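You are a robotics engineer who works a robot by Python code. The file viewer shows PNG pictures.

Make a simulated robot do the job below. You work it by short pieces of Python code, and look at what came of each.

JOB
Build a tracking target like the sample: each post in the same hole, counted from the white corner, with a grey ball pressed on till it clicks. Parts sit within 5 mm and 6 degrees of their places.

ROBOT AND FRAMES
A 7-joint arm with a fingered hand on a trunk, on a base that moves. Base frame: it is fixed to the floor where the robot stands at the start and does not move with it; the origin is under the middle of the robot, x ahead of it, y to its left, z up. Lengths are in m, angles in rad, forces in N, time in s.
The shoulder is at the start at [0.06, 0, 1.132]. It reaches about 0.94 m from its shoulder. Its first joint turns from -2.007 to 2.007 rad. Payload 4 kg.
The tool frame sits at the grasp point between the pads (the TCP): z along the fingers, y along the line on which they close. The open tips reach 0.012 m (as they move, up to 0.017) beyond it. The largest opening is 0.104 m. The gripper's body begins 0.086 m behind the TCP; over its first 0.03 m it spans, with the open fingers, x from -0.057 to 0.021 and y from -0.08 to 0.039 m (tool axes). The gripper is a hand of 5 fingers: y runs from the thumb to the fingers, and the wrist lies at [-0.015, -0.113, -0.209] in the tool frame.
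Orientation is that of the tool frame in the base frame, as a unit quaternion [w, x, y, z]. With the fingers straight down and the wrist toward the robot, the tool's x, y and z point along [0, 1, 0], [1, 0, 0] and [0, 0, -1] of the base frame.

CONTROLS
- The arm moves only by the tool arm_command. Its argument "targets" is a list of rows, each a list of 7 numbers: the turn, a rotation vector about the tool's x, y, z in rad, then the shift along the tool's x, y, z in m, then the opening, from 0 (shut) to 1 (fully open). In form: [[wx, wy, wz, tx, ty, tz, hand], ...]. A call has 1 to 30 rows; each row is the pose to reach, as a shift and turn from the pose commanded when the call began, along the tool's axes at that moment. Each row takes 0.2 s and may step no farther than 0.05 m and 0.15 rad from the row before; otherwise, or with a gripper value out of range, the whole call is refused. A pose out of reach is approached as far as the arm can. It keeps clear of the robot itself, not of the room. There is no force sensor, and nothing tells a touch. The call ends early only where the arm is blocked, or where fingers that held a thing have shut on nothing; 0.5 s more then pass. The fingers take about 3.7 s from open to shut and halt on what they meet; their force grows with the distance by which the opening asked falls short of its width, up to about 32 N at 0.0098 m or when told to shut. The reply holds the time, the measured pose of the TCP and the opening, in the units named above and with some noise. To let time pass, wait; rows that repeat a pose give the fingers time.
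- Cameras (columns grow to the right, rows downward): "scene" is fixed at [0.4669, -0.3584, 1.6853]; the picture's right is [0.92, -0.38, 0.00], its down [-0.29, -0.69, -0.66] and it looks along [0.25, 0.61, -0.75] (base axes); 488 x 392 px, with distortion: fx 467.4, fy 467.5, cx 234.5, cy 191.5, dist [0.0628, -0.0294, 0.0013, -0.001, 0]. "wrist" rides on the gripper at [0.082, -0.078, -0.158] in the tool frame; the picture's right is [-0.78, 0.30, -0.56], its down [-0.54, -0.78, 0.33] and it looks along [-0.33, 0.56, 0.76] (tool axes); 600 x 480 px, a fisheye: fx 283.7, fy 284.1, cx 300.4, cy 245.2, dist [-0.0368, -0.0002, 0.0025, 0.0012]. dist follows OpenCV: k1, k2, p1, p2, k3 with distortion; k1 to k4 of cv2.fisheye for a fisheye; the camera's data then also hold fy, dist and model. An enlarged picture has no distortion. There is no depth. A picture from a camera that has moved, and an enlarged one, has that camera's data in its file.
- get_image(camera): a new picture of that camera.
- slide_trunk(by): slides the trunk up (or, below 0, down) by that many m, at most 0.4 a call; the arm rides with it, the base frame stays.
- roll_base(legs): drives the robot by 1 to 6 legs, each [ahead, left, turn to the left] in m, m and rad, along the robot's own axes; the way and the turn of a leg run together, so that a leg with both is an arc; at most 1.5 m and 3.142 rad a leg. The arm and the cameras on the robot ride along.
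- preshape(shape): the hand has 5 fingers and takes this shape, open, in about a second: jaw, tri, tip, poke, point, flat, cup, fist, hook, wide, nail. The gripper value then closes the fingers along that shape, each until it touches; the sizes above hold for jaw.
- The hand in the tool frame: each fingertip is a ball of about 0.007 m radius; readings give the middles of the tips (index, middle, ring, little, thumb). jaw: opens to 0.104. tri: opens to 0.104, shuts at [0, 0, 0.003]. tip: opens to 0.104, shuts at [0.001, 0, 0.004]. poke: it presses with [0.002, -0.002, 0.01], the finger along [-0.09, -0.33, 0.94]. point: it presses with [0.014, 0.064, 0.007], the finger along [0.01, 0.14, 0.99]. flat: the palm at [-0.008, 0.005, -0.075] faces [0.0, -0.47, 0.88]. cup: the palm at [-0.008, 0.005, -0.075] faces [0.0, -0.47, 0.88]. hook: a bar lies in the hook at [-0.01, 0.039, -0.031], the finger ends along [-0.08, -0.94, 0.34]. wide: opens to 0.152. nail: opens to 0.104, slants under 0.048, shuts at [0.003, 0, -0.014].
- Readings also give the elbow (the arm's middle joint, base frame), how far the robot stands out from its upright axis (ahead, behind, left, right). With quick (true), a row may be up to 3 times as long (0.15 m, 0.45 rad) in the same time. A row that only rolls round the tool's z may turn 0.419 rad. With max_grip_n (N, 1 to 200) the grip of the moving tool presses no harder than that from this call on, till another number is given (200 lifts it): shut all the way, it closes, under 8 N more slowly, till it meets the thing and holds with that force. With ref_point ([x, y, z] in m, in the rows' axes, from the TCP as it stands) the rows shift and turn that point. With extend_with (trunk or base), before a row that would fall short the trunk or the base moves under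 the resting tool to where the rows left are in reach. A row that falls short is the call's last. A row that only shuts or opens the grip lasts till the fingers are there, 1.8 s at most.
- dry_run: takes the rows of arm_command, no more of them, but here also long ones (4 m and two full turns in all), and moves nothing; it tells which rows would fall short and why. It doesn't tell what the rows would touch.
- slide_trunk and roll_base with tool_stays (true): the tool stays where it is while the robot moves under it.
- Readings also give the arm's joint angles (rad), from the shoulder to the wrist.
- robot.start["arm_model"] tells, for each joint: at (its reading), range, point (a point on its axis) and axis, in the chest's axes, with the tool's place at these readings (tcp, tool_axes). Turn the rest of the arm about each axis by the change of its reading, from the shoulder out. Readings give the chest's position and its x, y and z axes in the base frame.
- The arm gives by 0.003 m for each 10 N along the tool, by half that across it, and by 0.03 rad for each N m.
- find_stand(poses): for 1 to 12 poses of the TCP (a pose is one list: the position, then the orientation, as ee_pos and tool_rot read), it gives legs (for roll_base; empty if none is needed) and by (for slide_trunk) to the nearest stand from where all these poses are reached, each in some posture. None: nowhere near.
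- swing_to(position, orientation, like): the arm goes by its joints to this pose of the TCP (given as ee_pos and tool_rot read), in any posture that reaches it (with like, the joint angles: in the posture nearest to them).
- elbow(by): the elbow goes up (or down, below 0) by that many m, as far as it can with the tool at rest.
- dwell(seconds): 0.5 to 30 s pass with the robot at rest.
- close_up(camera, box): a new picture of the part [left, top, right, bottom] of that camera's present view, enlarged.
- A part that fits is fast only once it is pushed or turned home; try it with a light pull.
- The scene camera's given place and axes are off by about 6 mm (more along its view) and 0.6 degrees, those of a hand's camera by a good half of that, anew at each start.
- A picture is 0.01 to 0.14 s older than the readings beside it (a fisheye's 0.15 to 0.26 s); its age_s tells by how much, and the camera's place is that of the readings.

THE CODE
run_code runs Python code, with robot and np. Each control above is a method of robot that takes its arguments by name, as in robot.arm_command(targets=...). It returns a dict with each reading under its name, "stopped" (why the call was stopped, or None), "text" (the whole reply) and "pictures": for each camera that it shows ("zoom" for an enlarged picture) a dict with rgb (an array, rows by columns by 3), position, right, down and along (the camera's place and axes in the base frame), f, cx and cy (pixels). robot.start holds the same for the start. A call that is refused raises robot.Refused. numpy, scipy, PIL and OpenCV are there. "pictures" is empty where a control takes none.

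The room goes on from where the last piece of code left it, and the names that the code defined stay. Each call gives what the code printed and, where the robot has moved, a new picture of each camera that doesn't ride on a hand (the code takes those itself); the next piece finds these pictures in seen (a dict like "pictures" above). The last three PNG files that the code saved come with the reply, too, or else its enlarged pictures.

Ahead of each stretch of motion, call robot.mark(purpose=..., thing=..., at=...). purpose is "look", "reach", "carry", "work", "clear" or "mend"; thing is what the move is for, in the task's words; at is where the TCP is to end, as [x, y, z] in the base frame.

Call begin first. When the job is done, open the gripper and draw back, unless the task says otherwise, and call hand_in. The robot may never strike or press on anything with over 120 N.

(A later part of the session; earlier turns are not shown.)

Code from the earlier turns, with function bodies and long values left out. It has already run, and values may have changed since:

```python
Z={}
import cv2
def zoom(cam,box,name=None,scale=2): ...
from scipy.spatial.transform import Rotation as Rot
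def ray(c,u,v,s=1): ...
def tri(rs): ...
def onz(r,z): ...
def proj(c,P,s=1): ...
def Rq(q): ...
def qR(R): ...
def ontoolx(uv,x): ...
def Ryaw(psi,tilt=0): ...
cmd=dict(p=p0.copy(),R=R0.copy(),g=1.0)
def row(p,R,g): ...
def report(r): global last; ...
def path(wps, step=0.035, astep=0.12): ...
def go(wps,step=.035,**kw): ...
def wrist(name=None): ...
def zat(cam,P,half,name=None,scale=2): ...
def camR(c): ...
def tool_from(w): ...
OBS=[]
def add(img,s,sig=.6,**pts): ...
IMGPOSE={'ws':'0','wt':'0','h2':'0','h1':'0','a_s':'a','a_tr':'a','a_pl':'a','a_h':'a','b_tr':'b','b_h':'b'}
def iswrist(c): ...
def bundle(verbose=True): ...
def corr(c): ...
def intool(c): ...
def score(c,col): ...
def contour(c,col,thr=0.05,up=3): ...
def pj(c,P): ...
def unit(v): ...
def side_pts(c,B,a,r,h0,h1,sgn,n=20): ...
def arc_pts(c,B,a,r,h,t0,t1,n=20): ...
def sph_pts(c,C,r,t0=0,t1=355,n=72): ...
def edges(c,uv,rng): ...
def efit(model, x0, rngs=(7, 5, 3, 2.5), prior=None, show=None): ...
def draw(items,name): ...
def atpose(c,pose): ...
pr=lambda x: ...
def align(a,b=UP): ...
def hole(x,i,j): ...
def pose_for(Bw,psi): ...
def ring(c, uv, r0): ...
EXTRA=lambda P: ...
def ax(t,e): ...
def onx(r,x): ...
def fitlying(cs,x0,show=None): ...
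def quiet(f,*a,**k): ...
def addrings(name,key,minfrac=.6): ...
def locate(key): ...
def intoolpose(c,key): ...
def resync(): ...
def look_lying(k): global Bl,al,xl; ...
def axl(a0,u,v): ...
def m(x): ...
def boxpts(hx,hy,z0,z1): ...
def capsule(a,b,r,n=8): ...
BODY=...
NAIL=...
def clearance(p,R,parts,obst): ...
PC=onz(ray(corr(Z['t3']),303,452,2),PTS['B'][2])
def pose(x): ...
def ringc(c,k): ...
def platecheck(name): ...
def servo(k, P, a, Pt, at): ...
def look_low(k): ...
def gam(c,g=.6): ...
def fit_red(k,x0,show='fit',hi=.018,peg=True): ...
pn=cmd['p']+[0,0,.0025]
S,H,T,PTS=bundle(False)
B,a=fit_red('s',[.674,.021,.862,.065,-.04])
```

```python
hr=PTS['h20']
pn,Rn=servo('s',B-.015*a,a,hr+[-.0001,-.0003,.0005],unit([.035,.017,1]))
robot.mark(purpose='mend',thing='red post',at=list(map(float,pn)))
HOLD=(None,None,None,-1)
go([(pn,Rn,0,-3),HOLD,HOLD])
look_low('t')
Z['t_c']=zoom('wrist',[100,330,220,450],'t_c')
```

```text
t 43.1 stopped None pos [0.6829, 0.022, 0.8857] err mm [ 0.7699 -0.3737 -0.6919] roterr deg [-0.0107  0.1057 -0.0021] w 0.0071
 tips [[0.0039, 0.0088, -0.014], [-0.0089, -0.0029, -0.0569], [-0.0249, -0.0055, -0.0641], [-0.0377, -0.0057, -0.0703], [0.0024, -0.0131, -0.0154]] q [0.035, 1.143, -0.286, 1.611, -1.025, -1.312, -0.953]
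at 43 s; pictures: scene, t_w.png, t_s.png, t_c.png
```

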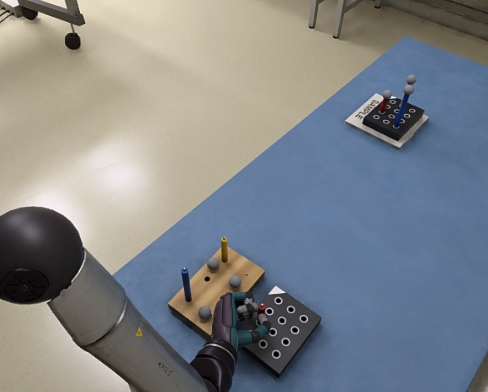

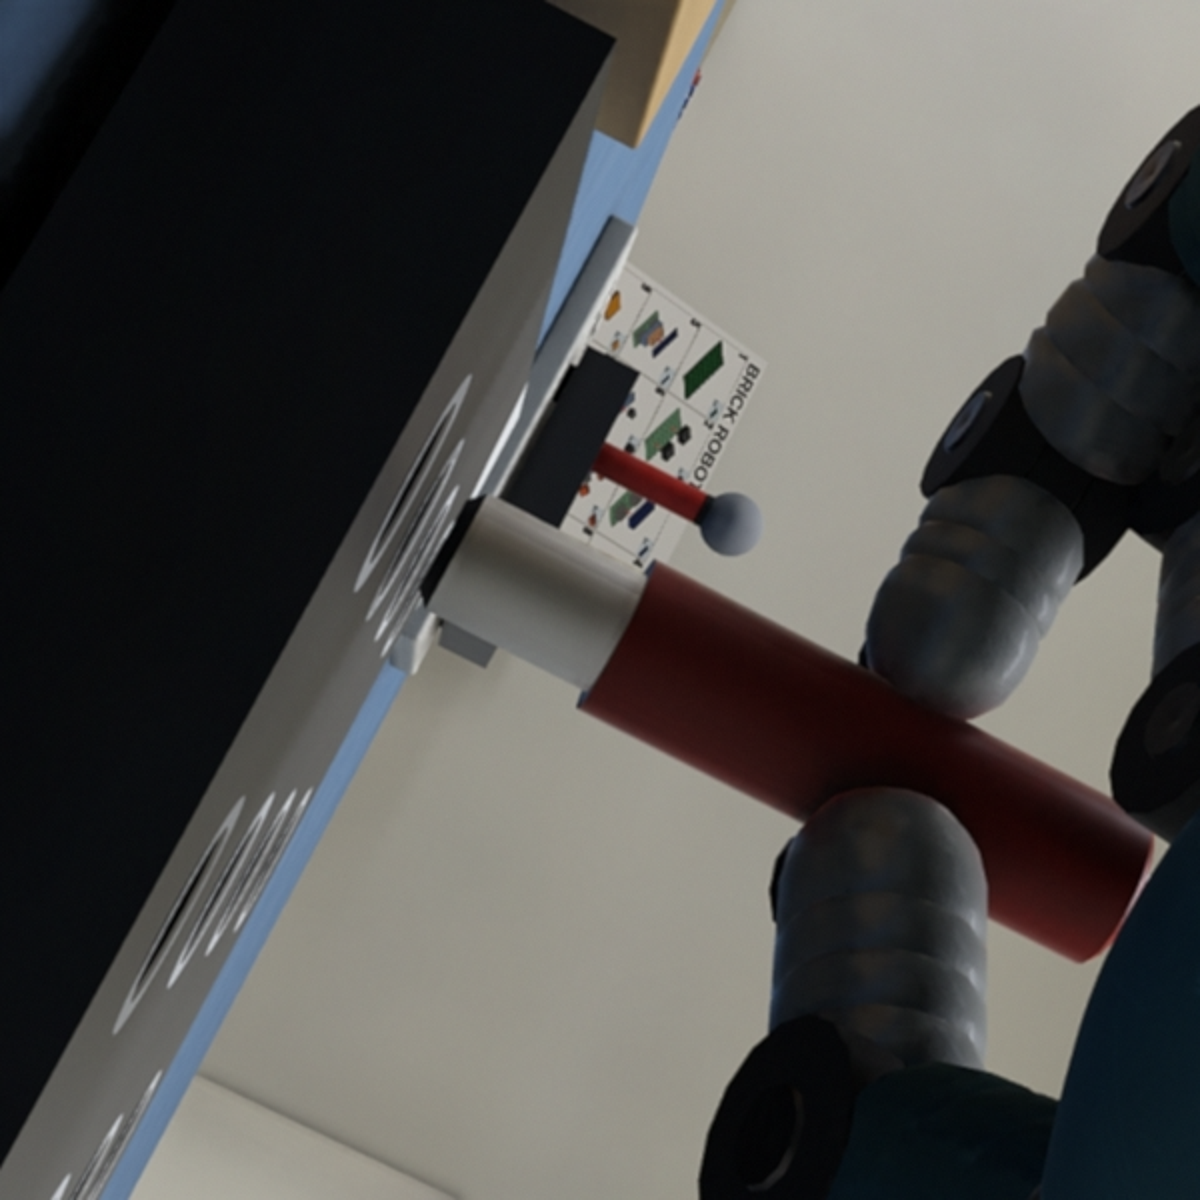

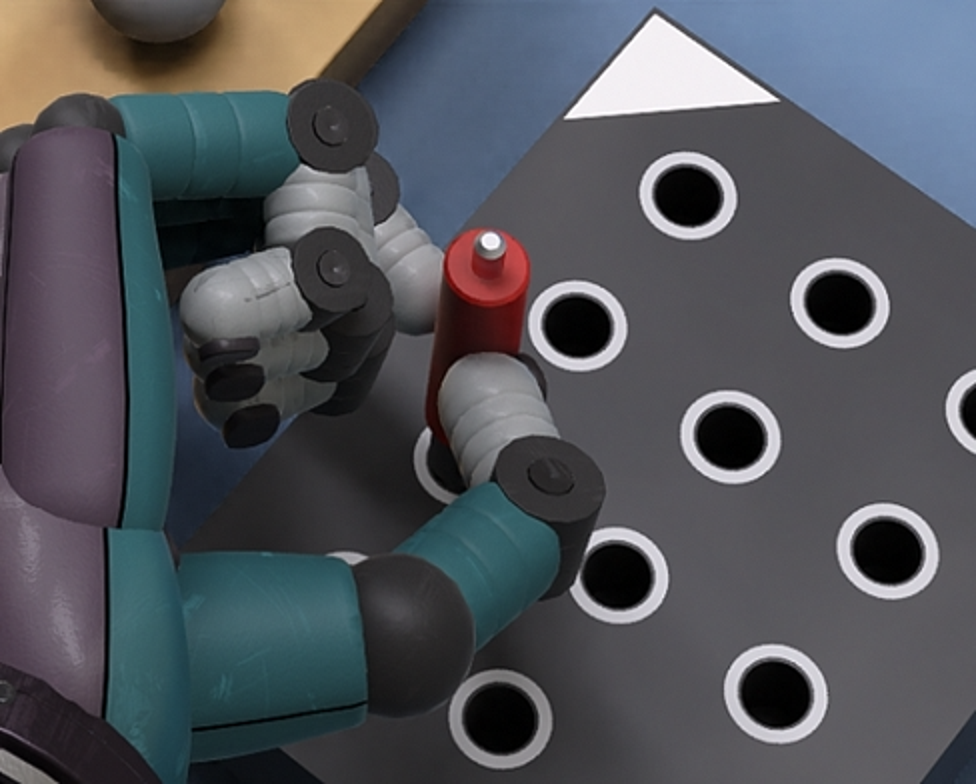

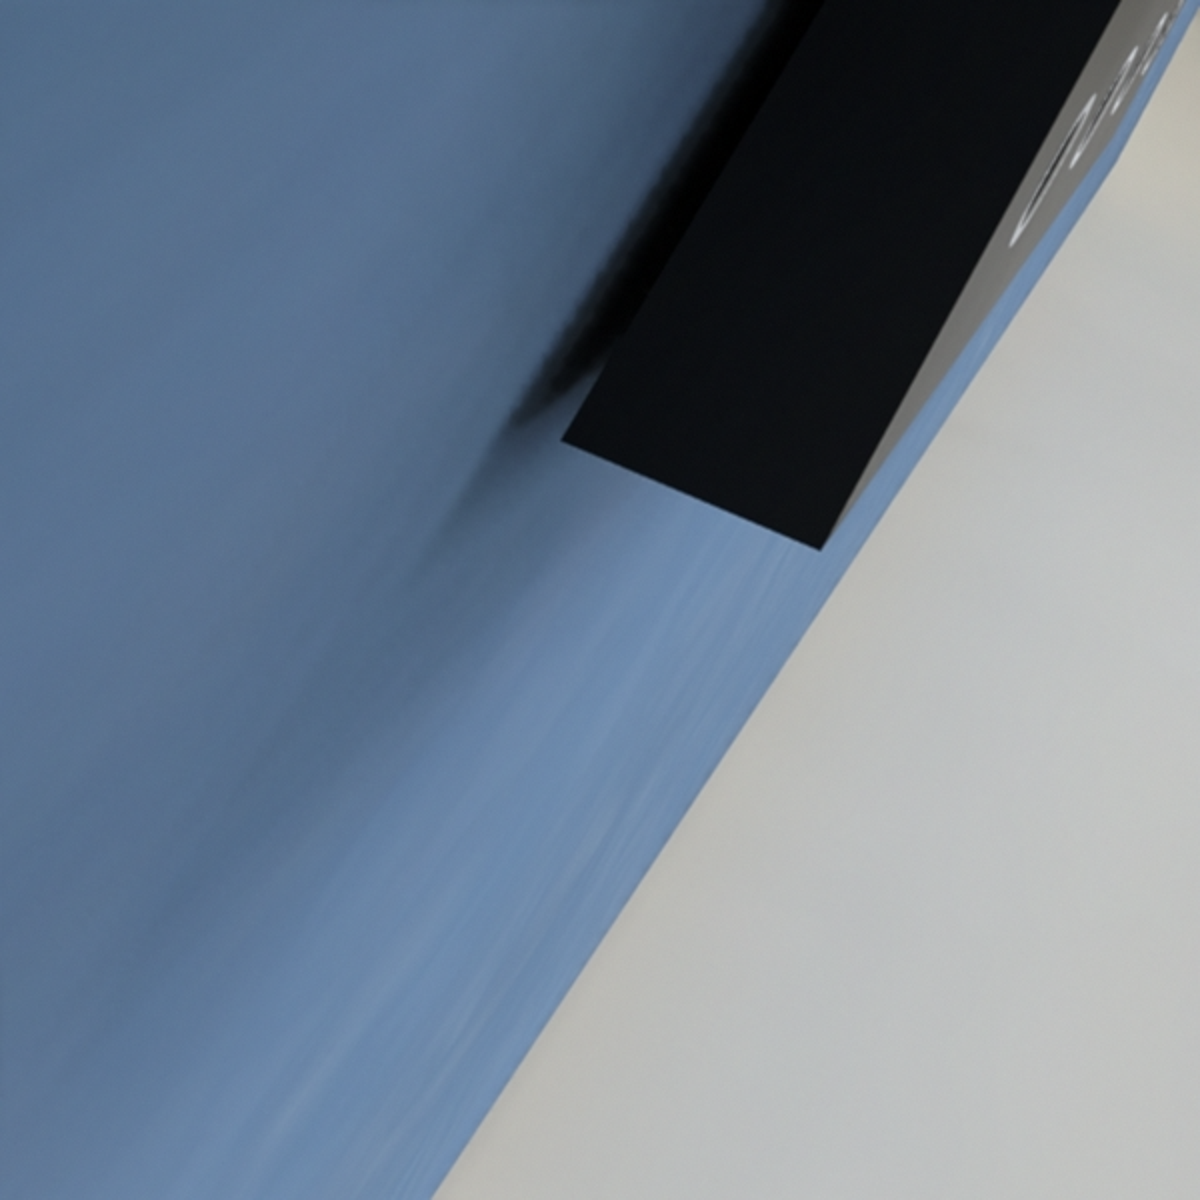

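```python
IMGPOSE.update(t_c='t')
add('t_w',2,.5,pc2=(616,39),srb=(730,524),h30=((471+355)/2,(374+592)/2),h20=((464+367)/2,(438+620)/2),h31=((244+114)/2,(796+1035)/2),h21=((273+168)/2,(792+989)/2));add('t_c',2,1.,pc3=(821,550))
locate('t');print('cam',atpose(Z['t_w'],T['t'])['position'])
B,a=fit_red('t',[.6729,.0194,.8615,.035,.017])
```

```text
locate t vs reading [ 0.9265  0.6535 -0.6486] [ 0.0866 -0.0672  0.0418] rms 0.52 vs cmd [ 1.3608 -0.0861  0.118 ]
cam [ 0.5209 -0.081   0.8544]
fit [0.672  0.0185 0.8624 0.045  0.0227] sd(1px) [0.1434 0.1108 0.0424 4.8182 4.0543] med 0.23 n 184
lean deg [2.5775 1.3033] peg tip - hole mm [-1.3125 -0.935   2.181 ] in tool [ 0.0266 -0.0009 -0.0049] [-0.9735 -0.0349 -0.226 ]
at 43 s; pictures: fit.png
```

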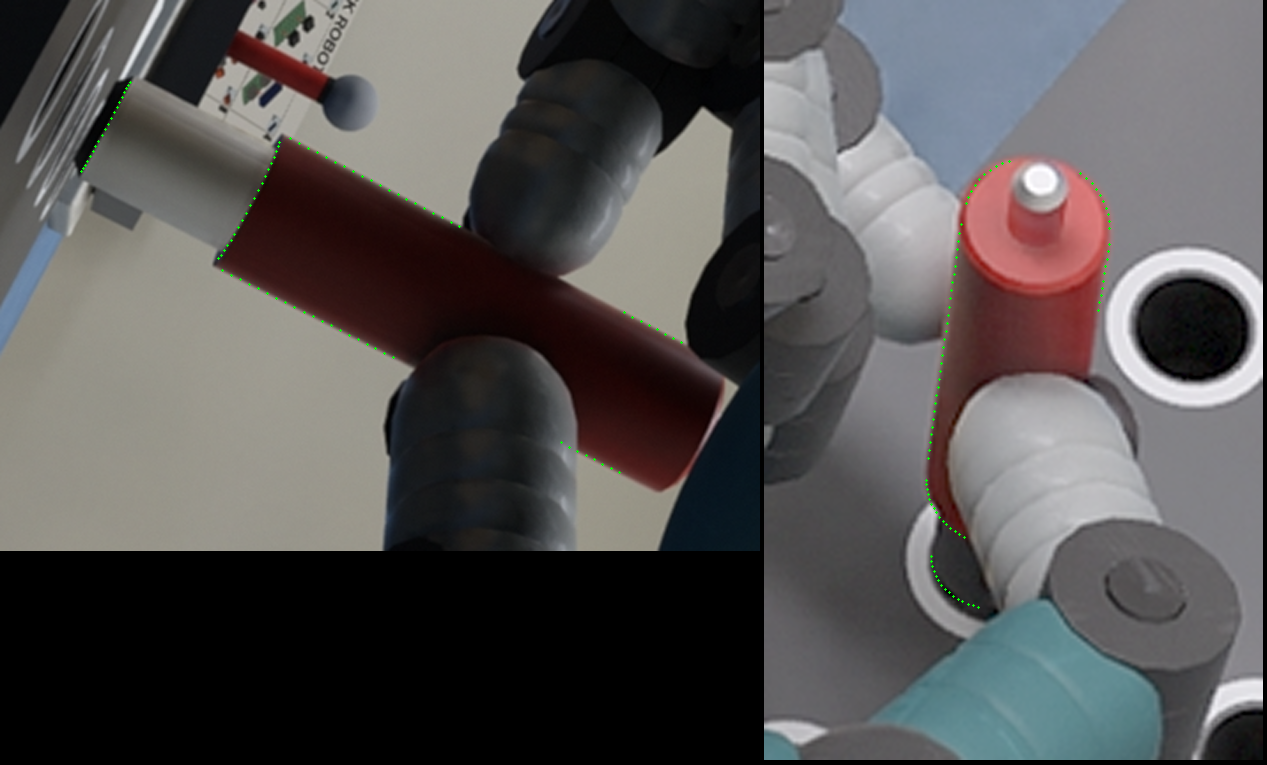

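```python
pn=cmd['p']+[.0008,.0008,-.0018]
robot.mark(purpose='mend',thing='red post',at=list(map(float,pn)))
go([(pn,None,0,-1),HOLD,HOLD])
look_low('u')
def track(k0,k1,names,half=22):
    # follow marked points from one wrist zoom to the next by template matching
    a,b=Z[k0+'_w'],Z[k1+'_w'];s=b['f']/a['f']
    A=cv2.warpAffine(a['rgb'],np.array([[s,0,b['cx']-s*a['cx']],[0,s,b['cy']-s*a['cy']]]),(600,600),flags=cv2.INTER_CUBIC)
    A=np.pad(A,((60,60),(60,60),(0,0)),mode='edge');Bm=np.pad(b['rgb'],((60,60),(60,60),(0,0)),mode='edge')
    for im,n,u,v,sg in list(OBS):
        if im==k0+'_w' and n in names:
            u=s*(u-a['cx'])+b['cx'];v=s*(v-a['cy'])+b['cy'];iu,iv=int(u)+60,int(v)+60;h=names[n];w=18
            up=lambda I:cv2.resize(I,None,fx=4,fy=4,interpolation=cv2.INTER_CUBIC)
            r=cv2.matchTemplate(up(Bm[iv-h-w:iv+h+w,iu-h-w:iu+h+w]),up(A[iv-h:iv+h,iu-h:iu+h]),cv2.TM_CCOEFF_NORMED)
            _,mx,_,l=cv2.minMaxLoc(r);d=np.array(l)/4-w;print(n,d,round(mx,2));OBS.append((k1+'_w',n,u+d[0],v+d[1],sg))
track('t','u',dict(pc2=14,srb=20,h20=50,h21=50))
locate('u');print('cam',atpose(Z['u_w'],T['u'])['position'])
B,a=fit_red('u',[.6732,.0193,.8606,.045,.022])
```

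```text
t 43.8 stopped None pos [0.6838, 0.0232, 0.8855] err mm [0.8699 0.0263 0.9081] roterr deg [-0.0107  0.1057 -0.0021] w 0.0071
 tips [[0.0039, 0.0088, -0.014], [-0.0089, -0.0029, -0.0569], [-0.0249, -0.0055, -0.0641], [-0.0377, -0.0057, -0.0703], [0.0024, -0.0131, -0.0154]] q [0.033, 1.148, -0.284, 1.607, -1.021, -1.311, -0.955]
pc2 [14.  6.] 1.0
srb [3.5 2. ] 1.0
h20 [ 1.   -0.25] 0.69
h21 [9.   7.75] 0.89
locate u vs reading [-0.2075  0.3477  0.5236] [-0.0079 -0.1169  0.0248] rms 5.26 vs cmd [1.6335 0.0637 0.1715]
cam [ 0.522  -0.0801  0.8529]
fit [0.6723 0.0188 0.8605 0.0668 0.0397] sd(1px) [0.103  0.1113 0.0498 3.3696 3.7157] med 0.4 n 185
lean deg [3.83   2.2769] peg tip - hole mm [-1.3113 -0.7986  0.3208] in tool [ 0.027  -0.0013 -0.0056] [-0.9788 -0.023  -0.2033]
at 44 s; pictures: scene, u_w.png, u_s.png, fit.png
```

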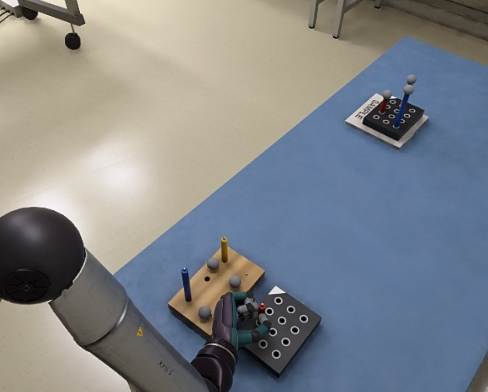

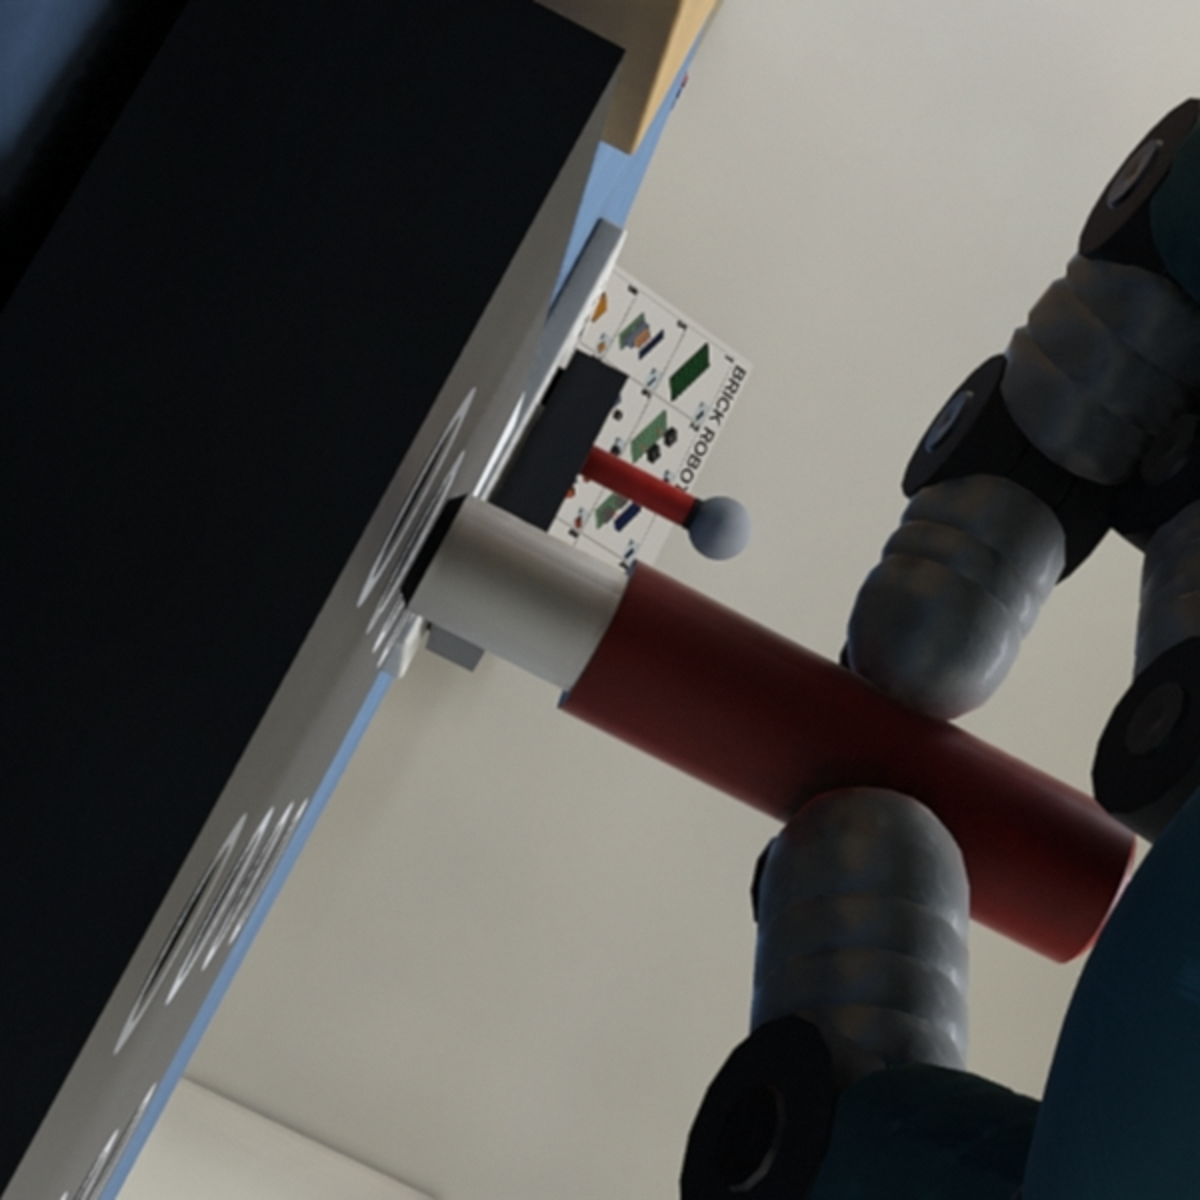

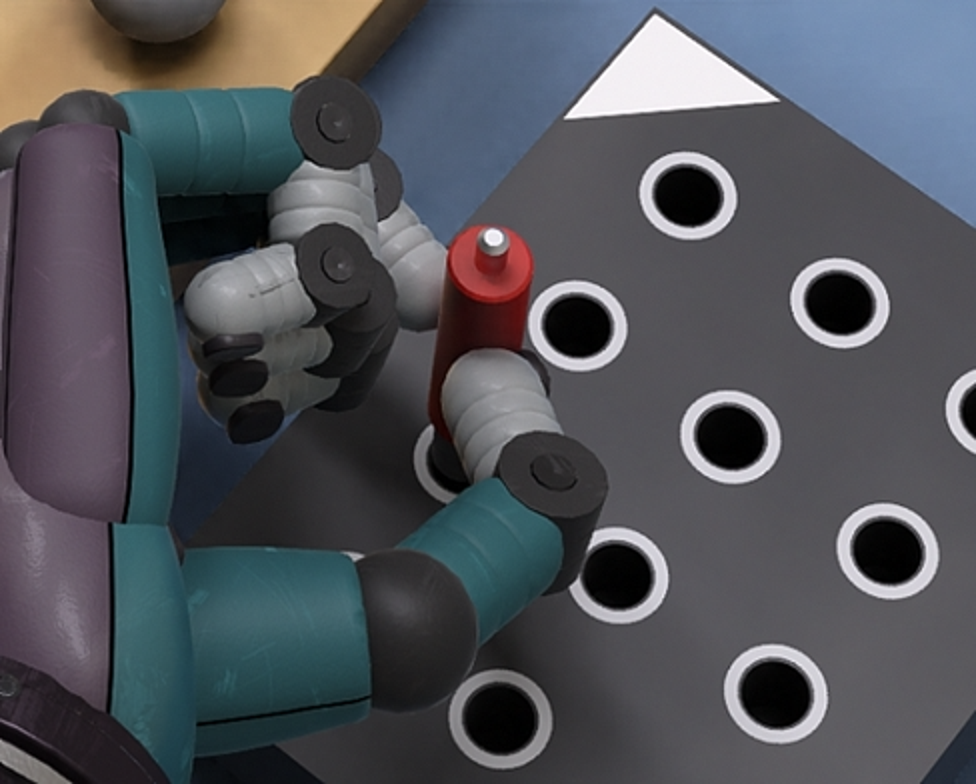

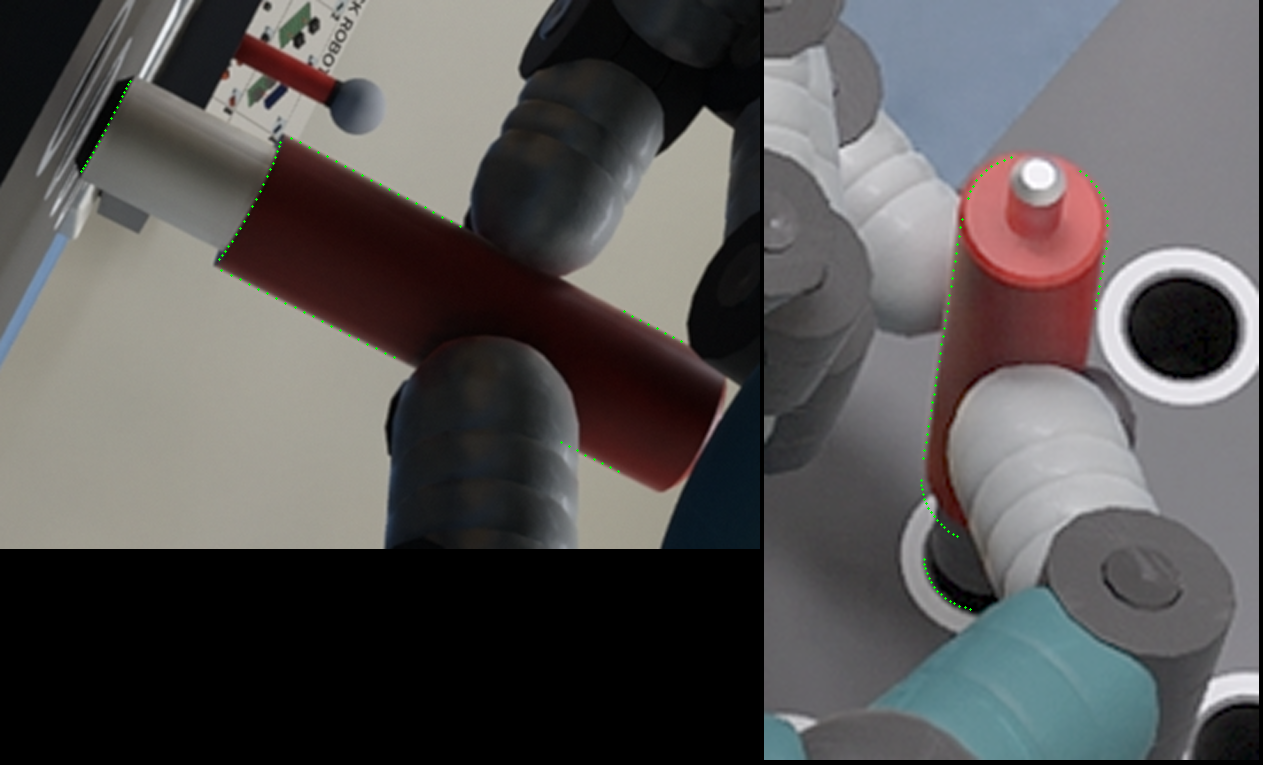

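```python
OBS[:]=[o for o in OBS if not(o[0]=='u_w' and o[1] in('h20','h21'))]
add('u_w',2,.5,h30=((475+358)/2,(388+607)/2),h20=((465+366)/2,(450+634)/2),h31=((246+115)/2,(814+1054)/2),h21=((273+167)/2,(806+1004)/2))
p,R=locate('u');Bt=np.array([.0266,-.0009,-.0049]);at=unit([-.9735,-.0349,-.226])
print('by hand pose',(p+R@(Bt-.015*at)-hr)*1e3)
cs=corr(Z['u_s']);cw=atpose(Z['u_w'],T['u']);a=R@at
def m(x):
    B=x[:3];r=.0064
    return [(cw,side_pts(cw,B,a,r,.001,.018,s)) for s in(1,-1)]+[(cw,arc_pts(cw,B,a,r,0,-60,60)),(cs,side_pts(cs,B,a,r,.002,.042,-1,30)),(cs,arc_pts(cs,B,a,r,0,-80,-45,15)),(cs,arc_pts(cs,B,a,.00495,-.0137,-50,-5,15)),(cs,arc_pts(cs,B,a,r-.0002,.0445,95,150,10)),(cs,arc_pts(cs,B,a,r-.0002,.0445,210,265,10))]
x=efit(m,p+R@Bt,rngs=(2,1.5),show='fit');print((x-.015*a-hr)*1e3)
```

```text
locate u vs reading [-0.2094  0.3443  0.4396] [ 0.0148 -0.0879  0.0242] rms 0.5 vs cmd [1.6316 0.0603 0.0876]
by hand pose [-0.2838 -0.0067  0.3315]
fit [0.6732 0.0195 0.8605] sd(1px) [0.0869 0.0669 0.0518] med 0.29 n 140
[-0.1159  0.0889  0.3613]
at 44 s; pictures: fit.png
```

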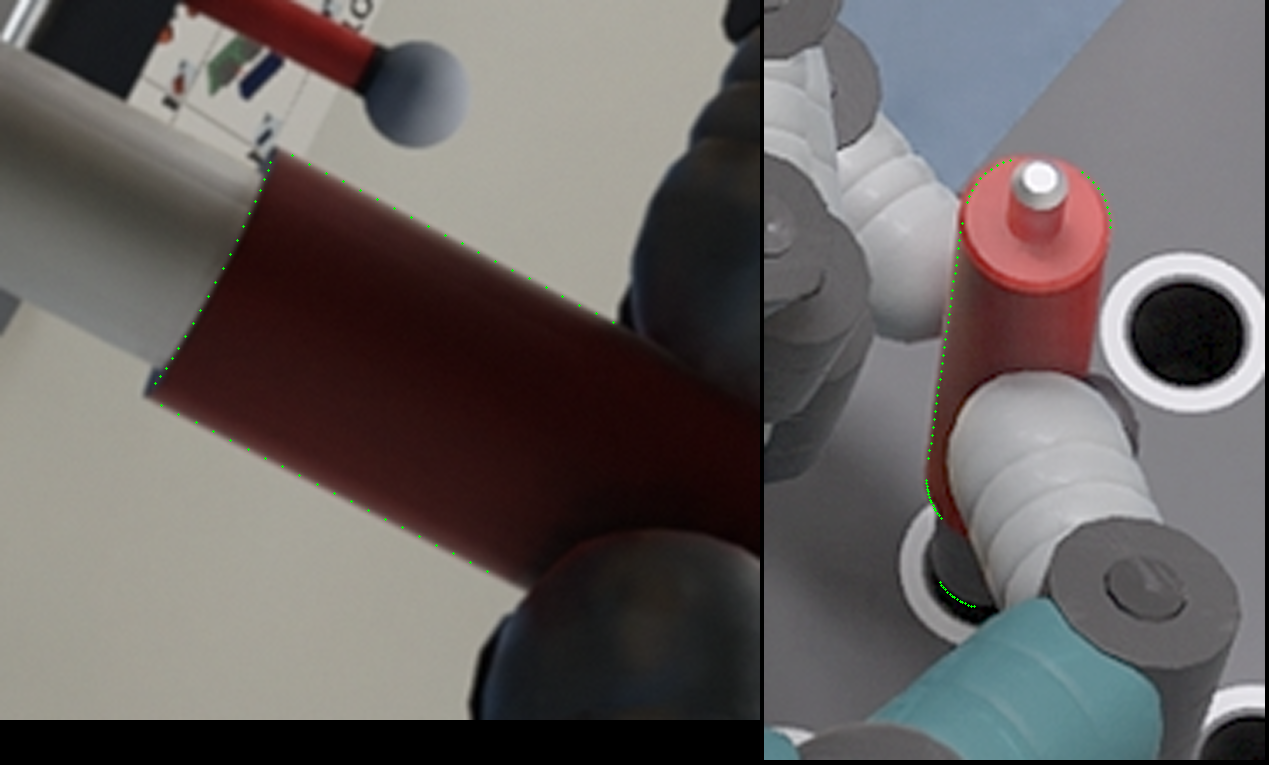

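```python
pn=cmd['p']+[-.0001,-.0001,-.004]
robot.mark(purpose='work',thing='red post',at=list(map(float,pn-[0,0,.006])))
go([(pn,None,0,-2),HOLD])
look_low('v')
```

```text
t 44.6 stopped None pos [0.6838, 0.0235, 0.8805] err mm [ 0.9699  0.4263 -0.0919] roterr deg [-0.0107  0.1057 -0.0021] w 0.0073
 tips [[0.0032, 0.009, -0.0144], [-0.0089, -0.0029, -0.0569], [-0.0249, -0.0055, -0.0641], [-0.0377, -0.0057, -0.0703], [0.0021, -0.0131, -0.0157]] q [0.037, 1.161, -0.283, 1.6, -1.019, -1.312, -0.958]
at 45 s; pictures: scene, v_w.png, v_s.png
```

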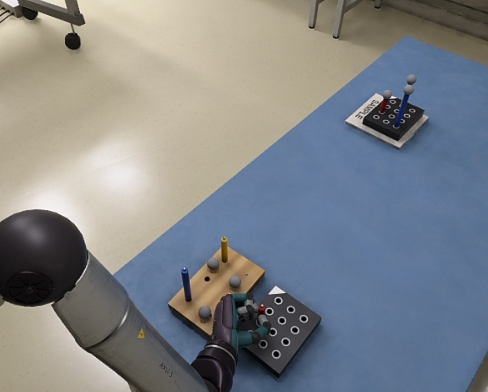

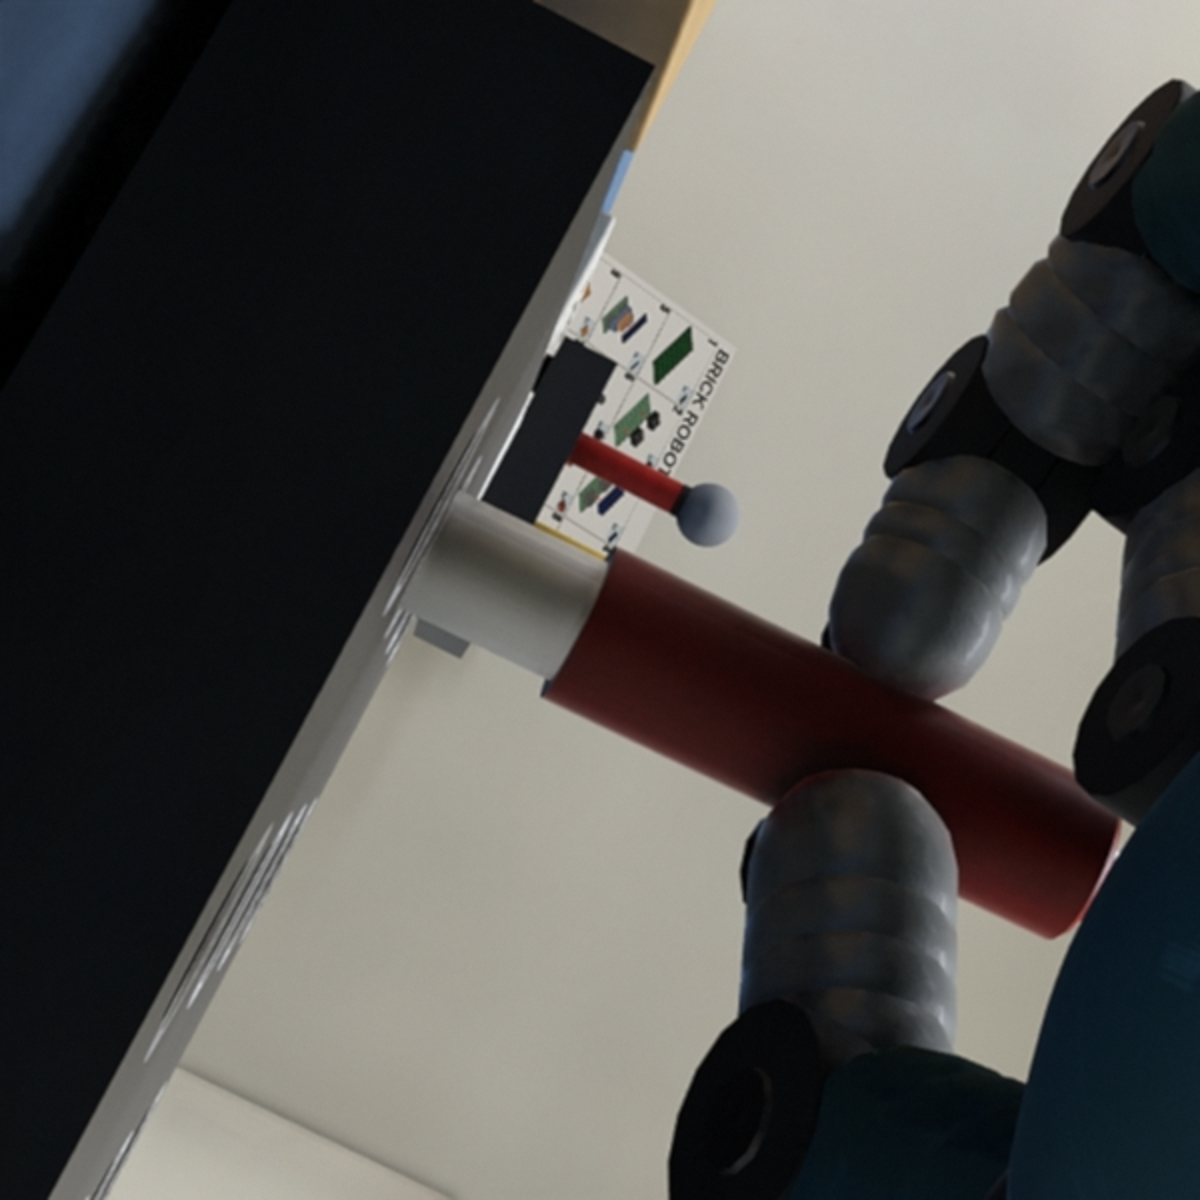

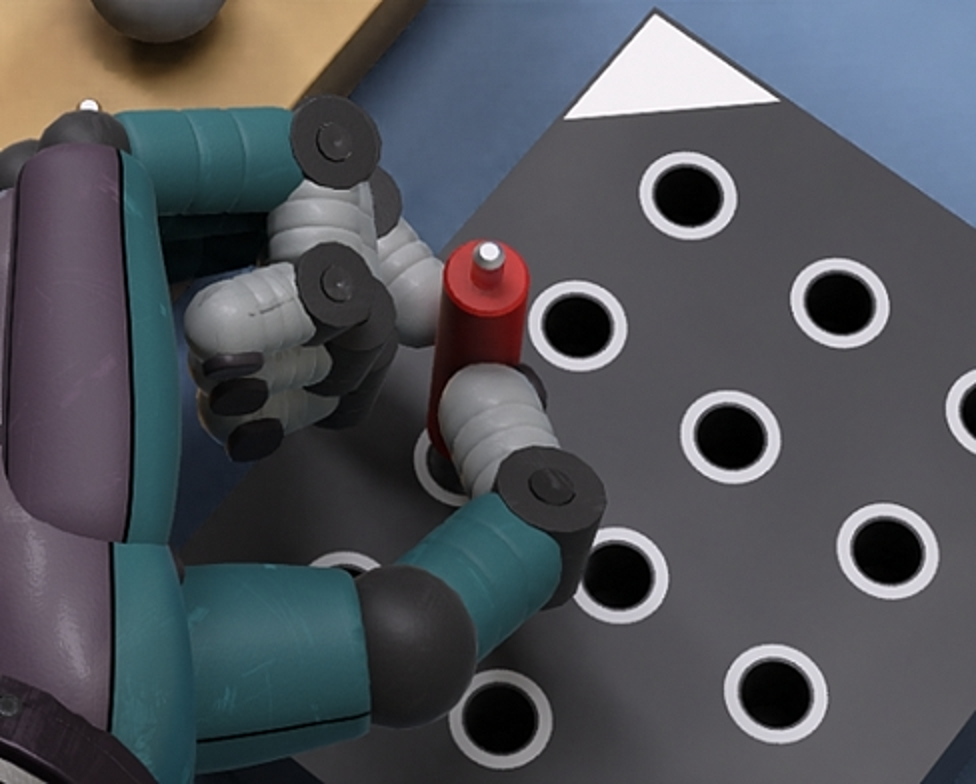

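```python
pn=cmd['p']+[-.0003,-.0001,-.0055]
robot.mark(purpose='work',thing='red post',at=list(map(float,pn)))
go([(pn,None,0,-2),HOLD])
look_low('w')
```

```text
t 45.4 stopped None pos [0.6826, 0.0224, 0.8757] err mm [ 0.0699 -0.5737  0.6081] roterr deg [-0.0025  0.0146 -0.0046] w 0.0073
 tips [[0.003, 0.0095, -0.0127], [-0.0089, -0.0029, -0.0569], [-0.0249, -0.0055, -0.0641], [-0.0377, -0.0057, -0.0703], [0.0021, -0.0131, -0.0157]] q [0.037, 1.173, -0.279, 1.595, -1.014, -1.314, -0.965]
at 45 s; pictures: scene, w_w.png, w_s.png
```

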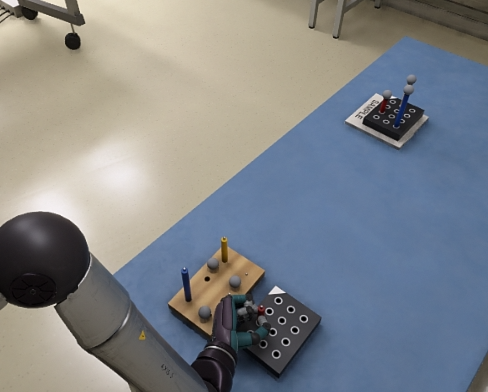

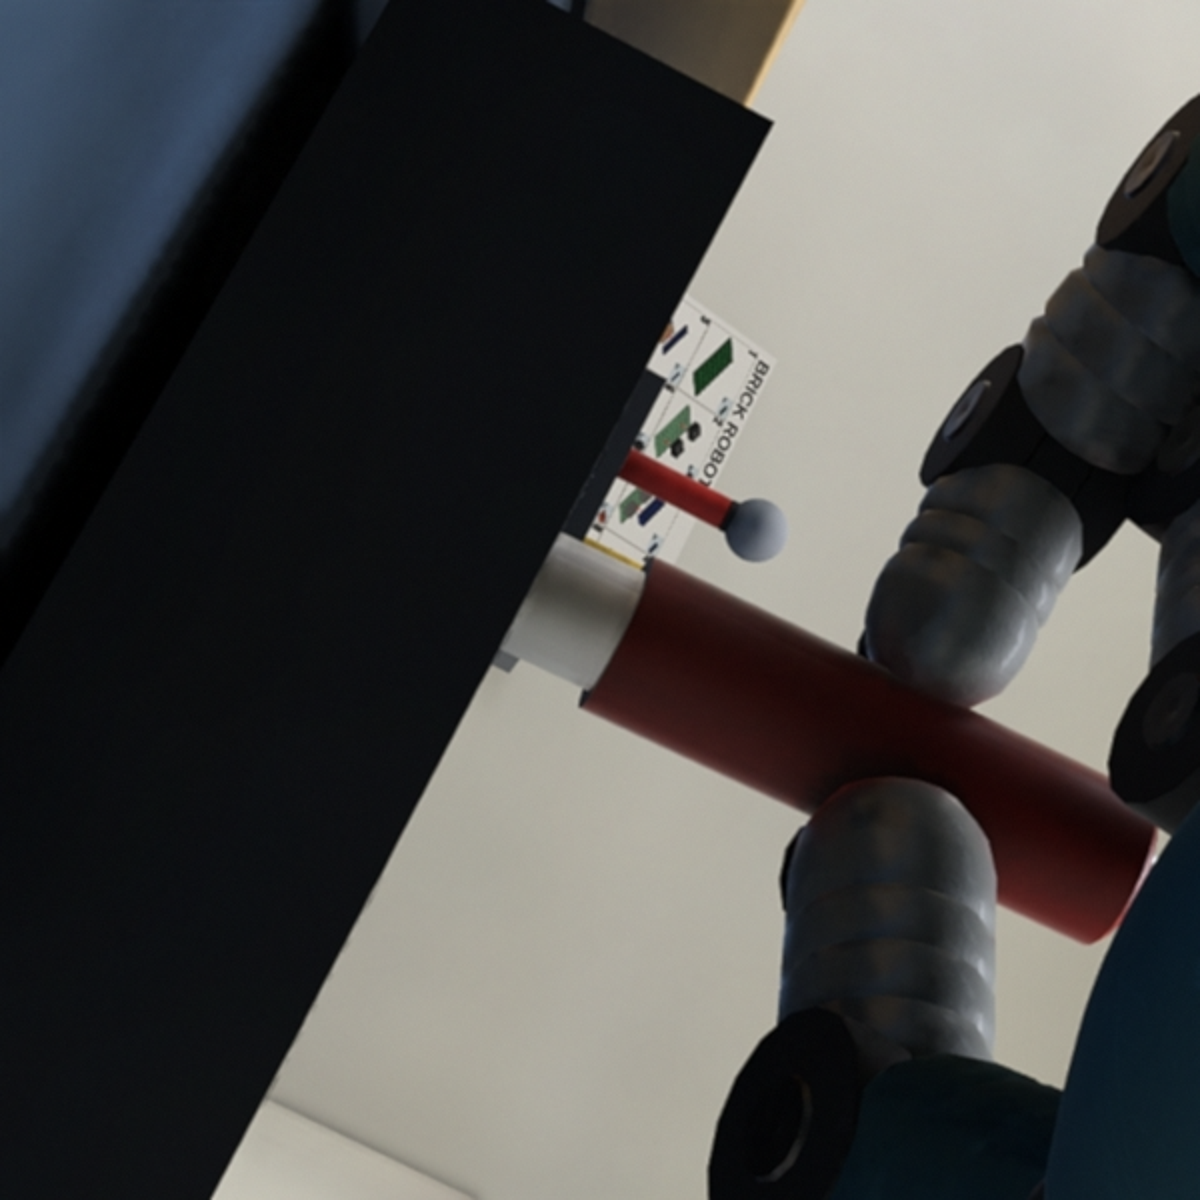

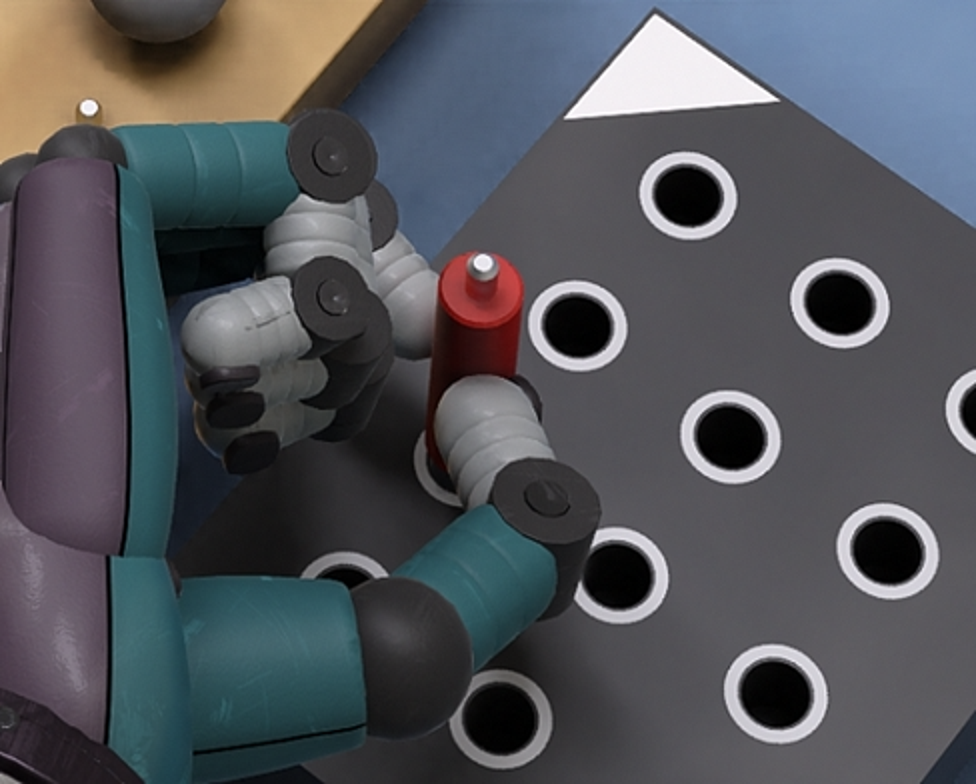

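```python
pn=cmd['p']+[-.0003,-.0002,.011]
robot.mark(purpose='work',thing='red post',at=list(map(float,pn)))
go([(None,None,.2),(pn,None,.2,-2),HOLD])
look_low('x')
```

```text
t 47.3 stopped None pos [0.6833, 0.0231, 0.8859] err mm [ 1.0699  0.3263 -0.1919] roterr deg [-0.0107  0.1057 -0.0021] w 0.0202
 tips [[0.002, 0.0176, -0.0127], [-0.0092, -0.0042, -0.048], [-0.0252, -0.007, -0.056], [-0.0359, -0.009, -0.0622], [0.0024, -0.0179, -0.0147]] q [0.033, 1.147, -0.284, 1.607, -1.023, -1.311, -0.953]
at 47 s; pictures: scene, x_w.png, x_s.png
```

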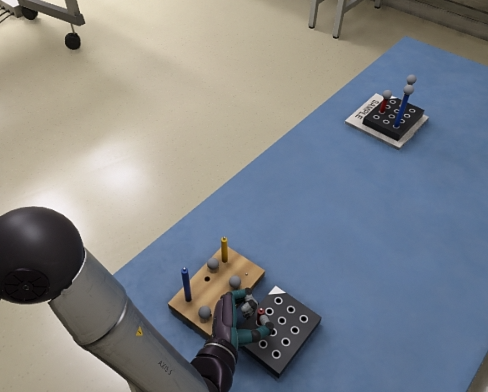

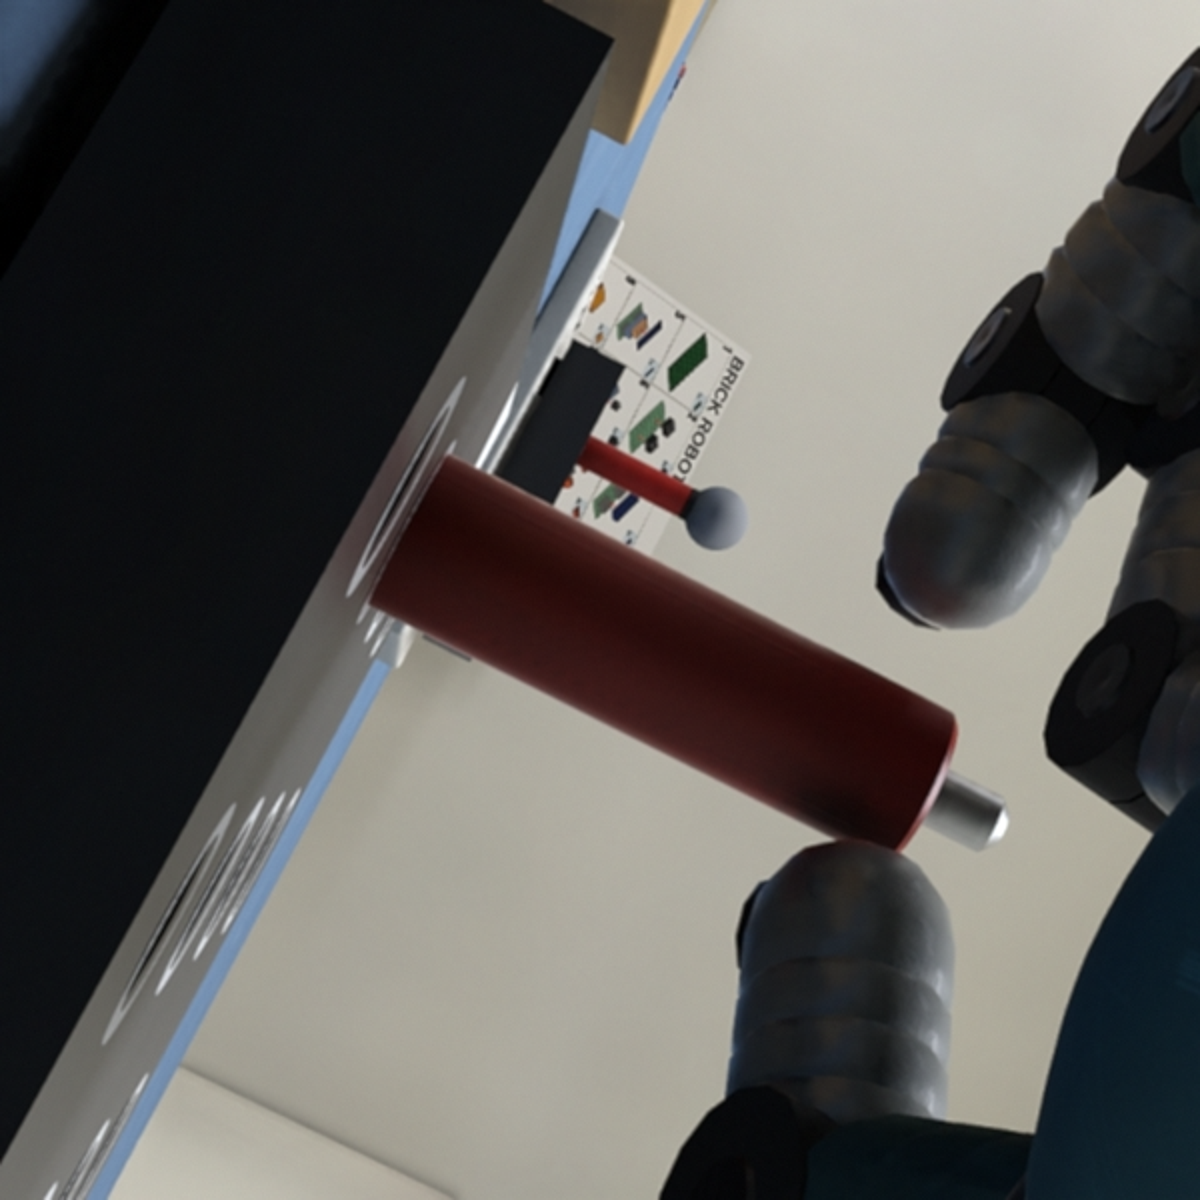

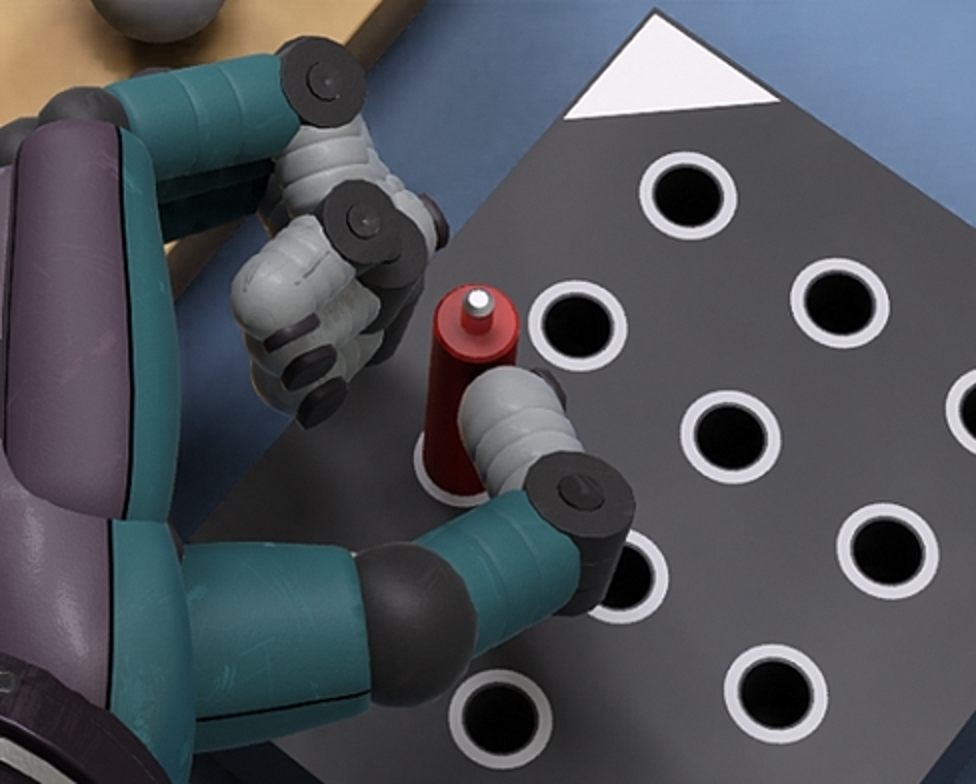

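```python
PT=np.array([.0012,-.0006,.0033])
TIP=capsule([.001,-.025,-.09],[.001,-.035,-.055],.018)+capsule([.001,-.035,-.055],[.001,-.033,-.012],.012)+capsule([.01,.03,-.075],[.004,.04,-.03],.011)+capsule([.004,.04,-.03],[.001,.022,.004],.009)+capsule([.001,-.033,-.012],[.001,-.022,.003],.009,3)
for xx,dz in((-.010,0),(-.028,-.005),(-.045,-.008)): TIP+=capsule([xx,.03,-.07],[xx,.03,-.030+dz],.010,5)+capsule([xx,.03,-.030+dz],[xx,.003,-.031+dz*1.5],.009,4)+capsule([xx,.003,-.031+dz*1.5],[xx,-.005,-.047+dz*1.5],.008,3)
def smooth(keys,n):
    # keys: list of (pinch point, R, g); a flowing path through them
    from scipy.interpolate import PchipInterpolator
    K=[(cmd['p']+cmd['R']@PT,cmd['R'],cmd['g'])]+[(np.array(p,float),R,g) for p,R,g in keys]
    ds=[max(np.linalg.norm(b[0]-a[0])**.7,(np.linalg.norm(Rot.from_matrix(b[1]@a[1].T).as_rotvec())*.2)**.7,1e-4) for a,b in zip(K,K[1:])]
    t=np.r_[0,np.cumsum(ds)];t/=t[-1]
    f=PchipInterpolator(t,[np.r_[p,Rot.from_matrix(R@K[0][1].T).as_rotvec(),g] for p,R,g in K]);o=[]
    for i in range(1,n+1):
        s=i/n;v=f(.55*s+.45*(3*s*s-2*s**3));R=Rot.from_rotvec(v[3:6]).as_matrix()@K[0][1];o.append((v[:3]-R@PT,R,float(np.clip(v[6],0,1)),-1))
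    return o
def check(wps,obst,parts=None,dry=True):
    cl=[clearance(w[0],w[1],BODY+TIP if parts is None else parts,obst) for w in wps]
    print({k:(min(c[k] for c in cl),int(np.argmin([c[k] for c in cl]))) for k in cl[0]})
    rows=[[0]*7]+path(wps)[0]
    print('max step',max((Rot.from_rotvec(a[:3]).inv()*Rot.from_rotvec(b[:3])).magnitude() for a,b in zip(rows,rows[1:])),max(np.linalg.norm(np.subtract(a[3:6],b[3:6])) for a,b in zip(rows,rows[1:])))
    if dry: print(robot.dry_run(targets=rows[1:])['text'].split('\n')[0])
OB=dict(blue=(PTS['bluepin'],.84,.95,.007),yel=(PTS['yelpin'],.84,.917,.0065),A=(PTS['A'],.85,.856,.013),C=(PC,.85,.856,.013),B=(PTS['B'],.85,.856,.013),red=(PTS['h20'],.84,.891,.0065))
print(PTS['yelpin'],PTS['bluepin'],PTS['c1'])
RW=Ryaw(20,35);Y=PTS['yelpin'];Pn=cmd['p']+cmd['R']@PT
sv=dict(cmd)
w1=smooth([(Pn+[0,0,.035],cmd['R'],.3),([.675,.05,.965],Ryaw(85,50),.5),([.668,.12,.985],Ryaw(50,36),.7),([Y[0],Y[1],.965],RW,.8)],18)
check(w1,OB,BODY+NAIL)
cmd.update(p=w1[-1][0],R=w1[-1][1]);w2=smooth([([Y[0],Y[1],.903],RW,.25)],6);check(w2,OB);cmd.update(sv)
```

```text
[0.6614 0.1783 0.9237] [0.561  0.1193 0.9536] [0.5204 0.1262 0.8417]
{'blue': (57, 5), 'yel': (59, 17), 'A': (94, 0), 'C': (37, 0), 'B': (46, 0), 'red': (18, 0), 'table': (22, 0)}
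max step 0.14979067188711598 0.01649059010967514
every row is in reach
{'blue': (68, 1), 'yel': (5, 4), 'A': (26, 5), 'C': (102, 5), 'B': (54, 5), 'red': (140, 4), 'table': (71, 5)}
max step 1.160502203848287e-16 0.012400000000000078
every row is in reach
at 47 s; pictures: scene
```

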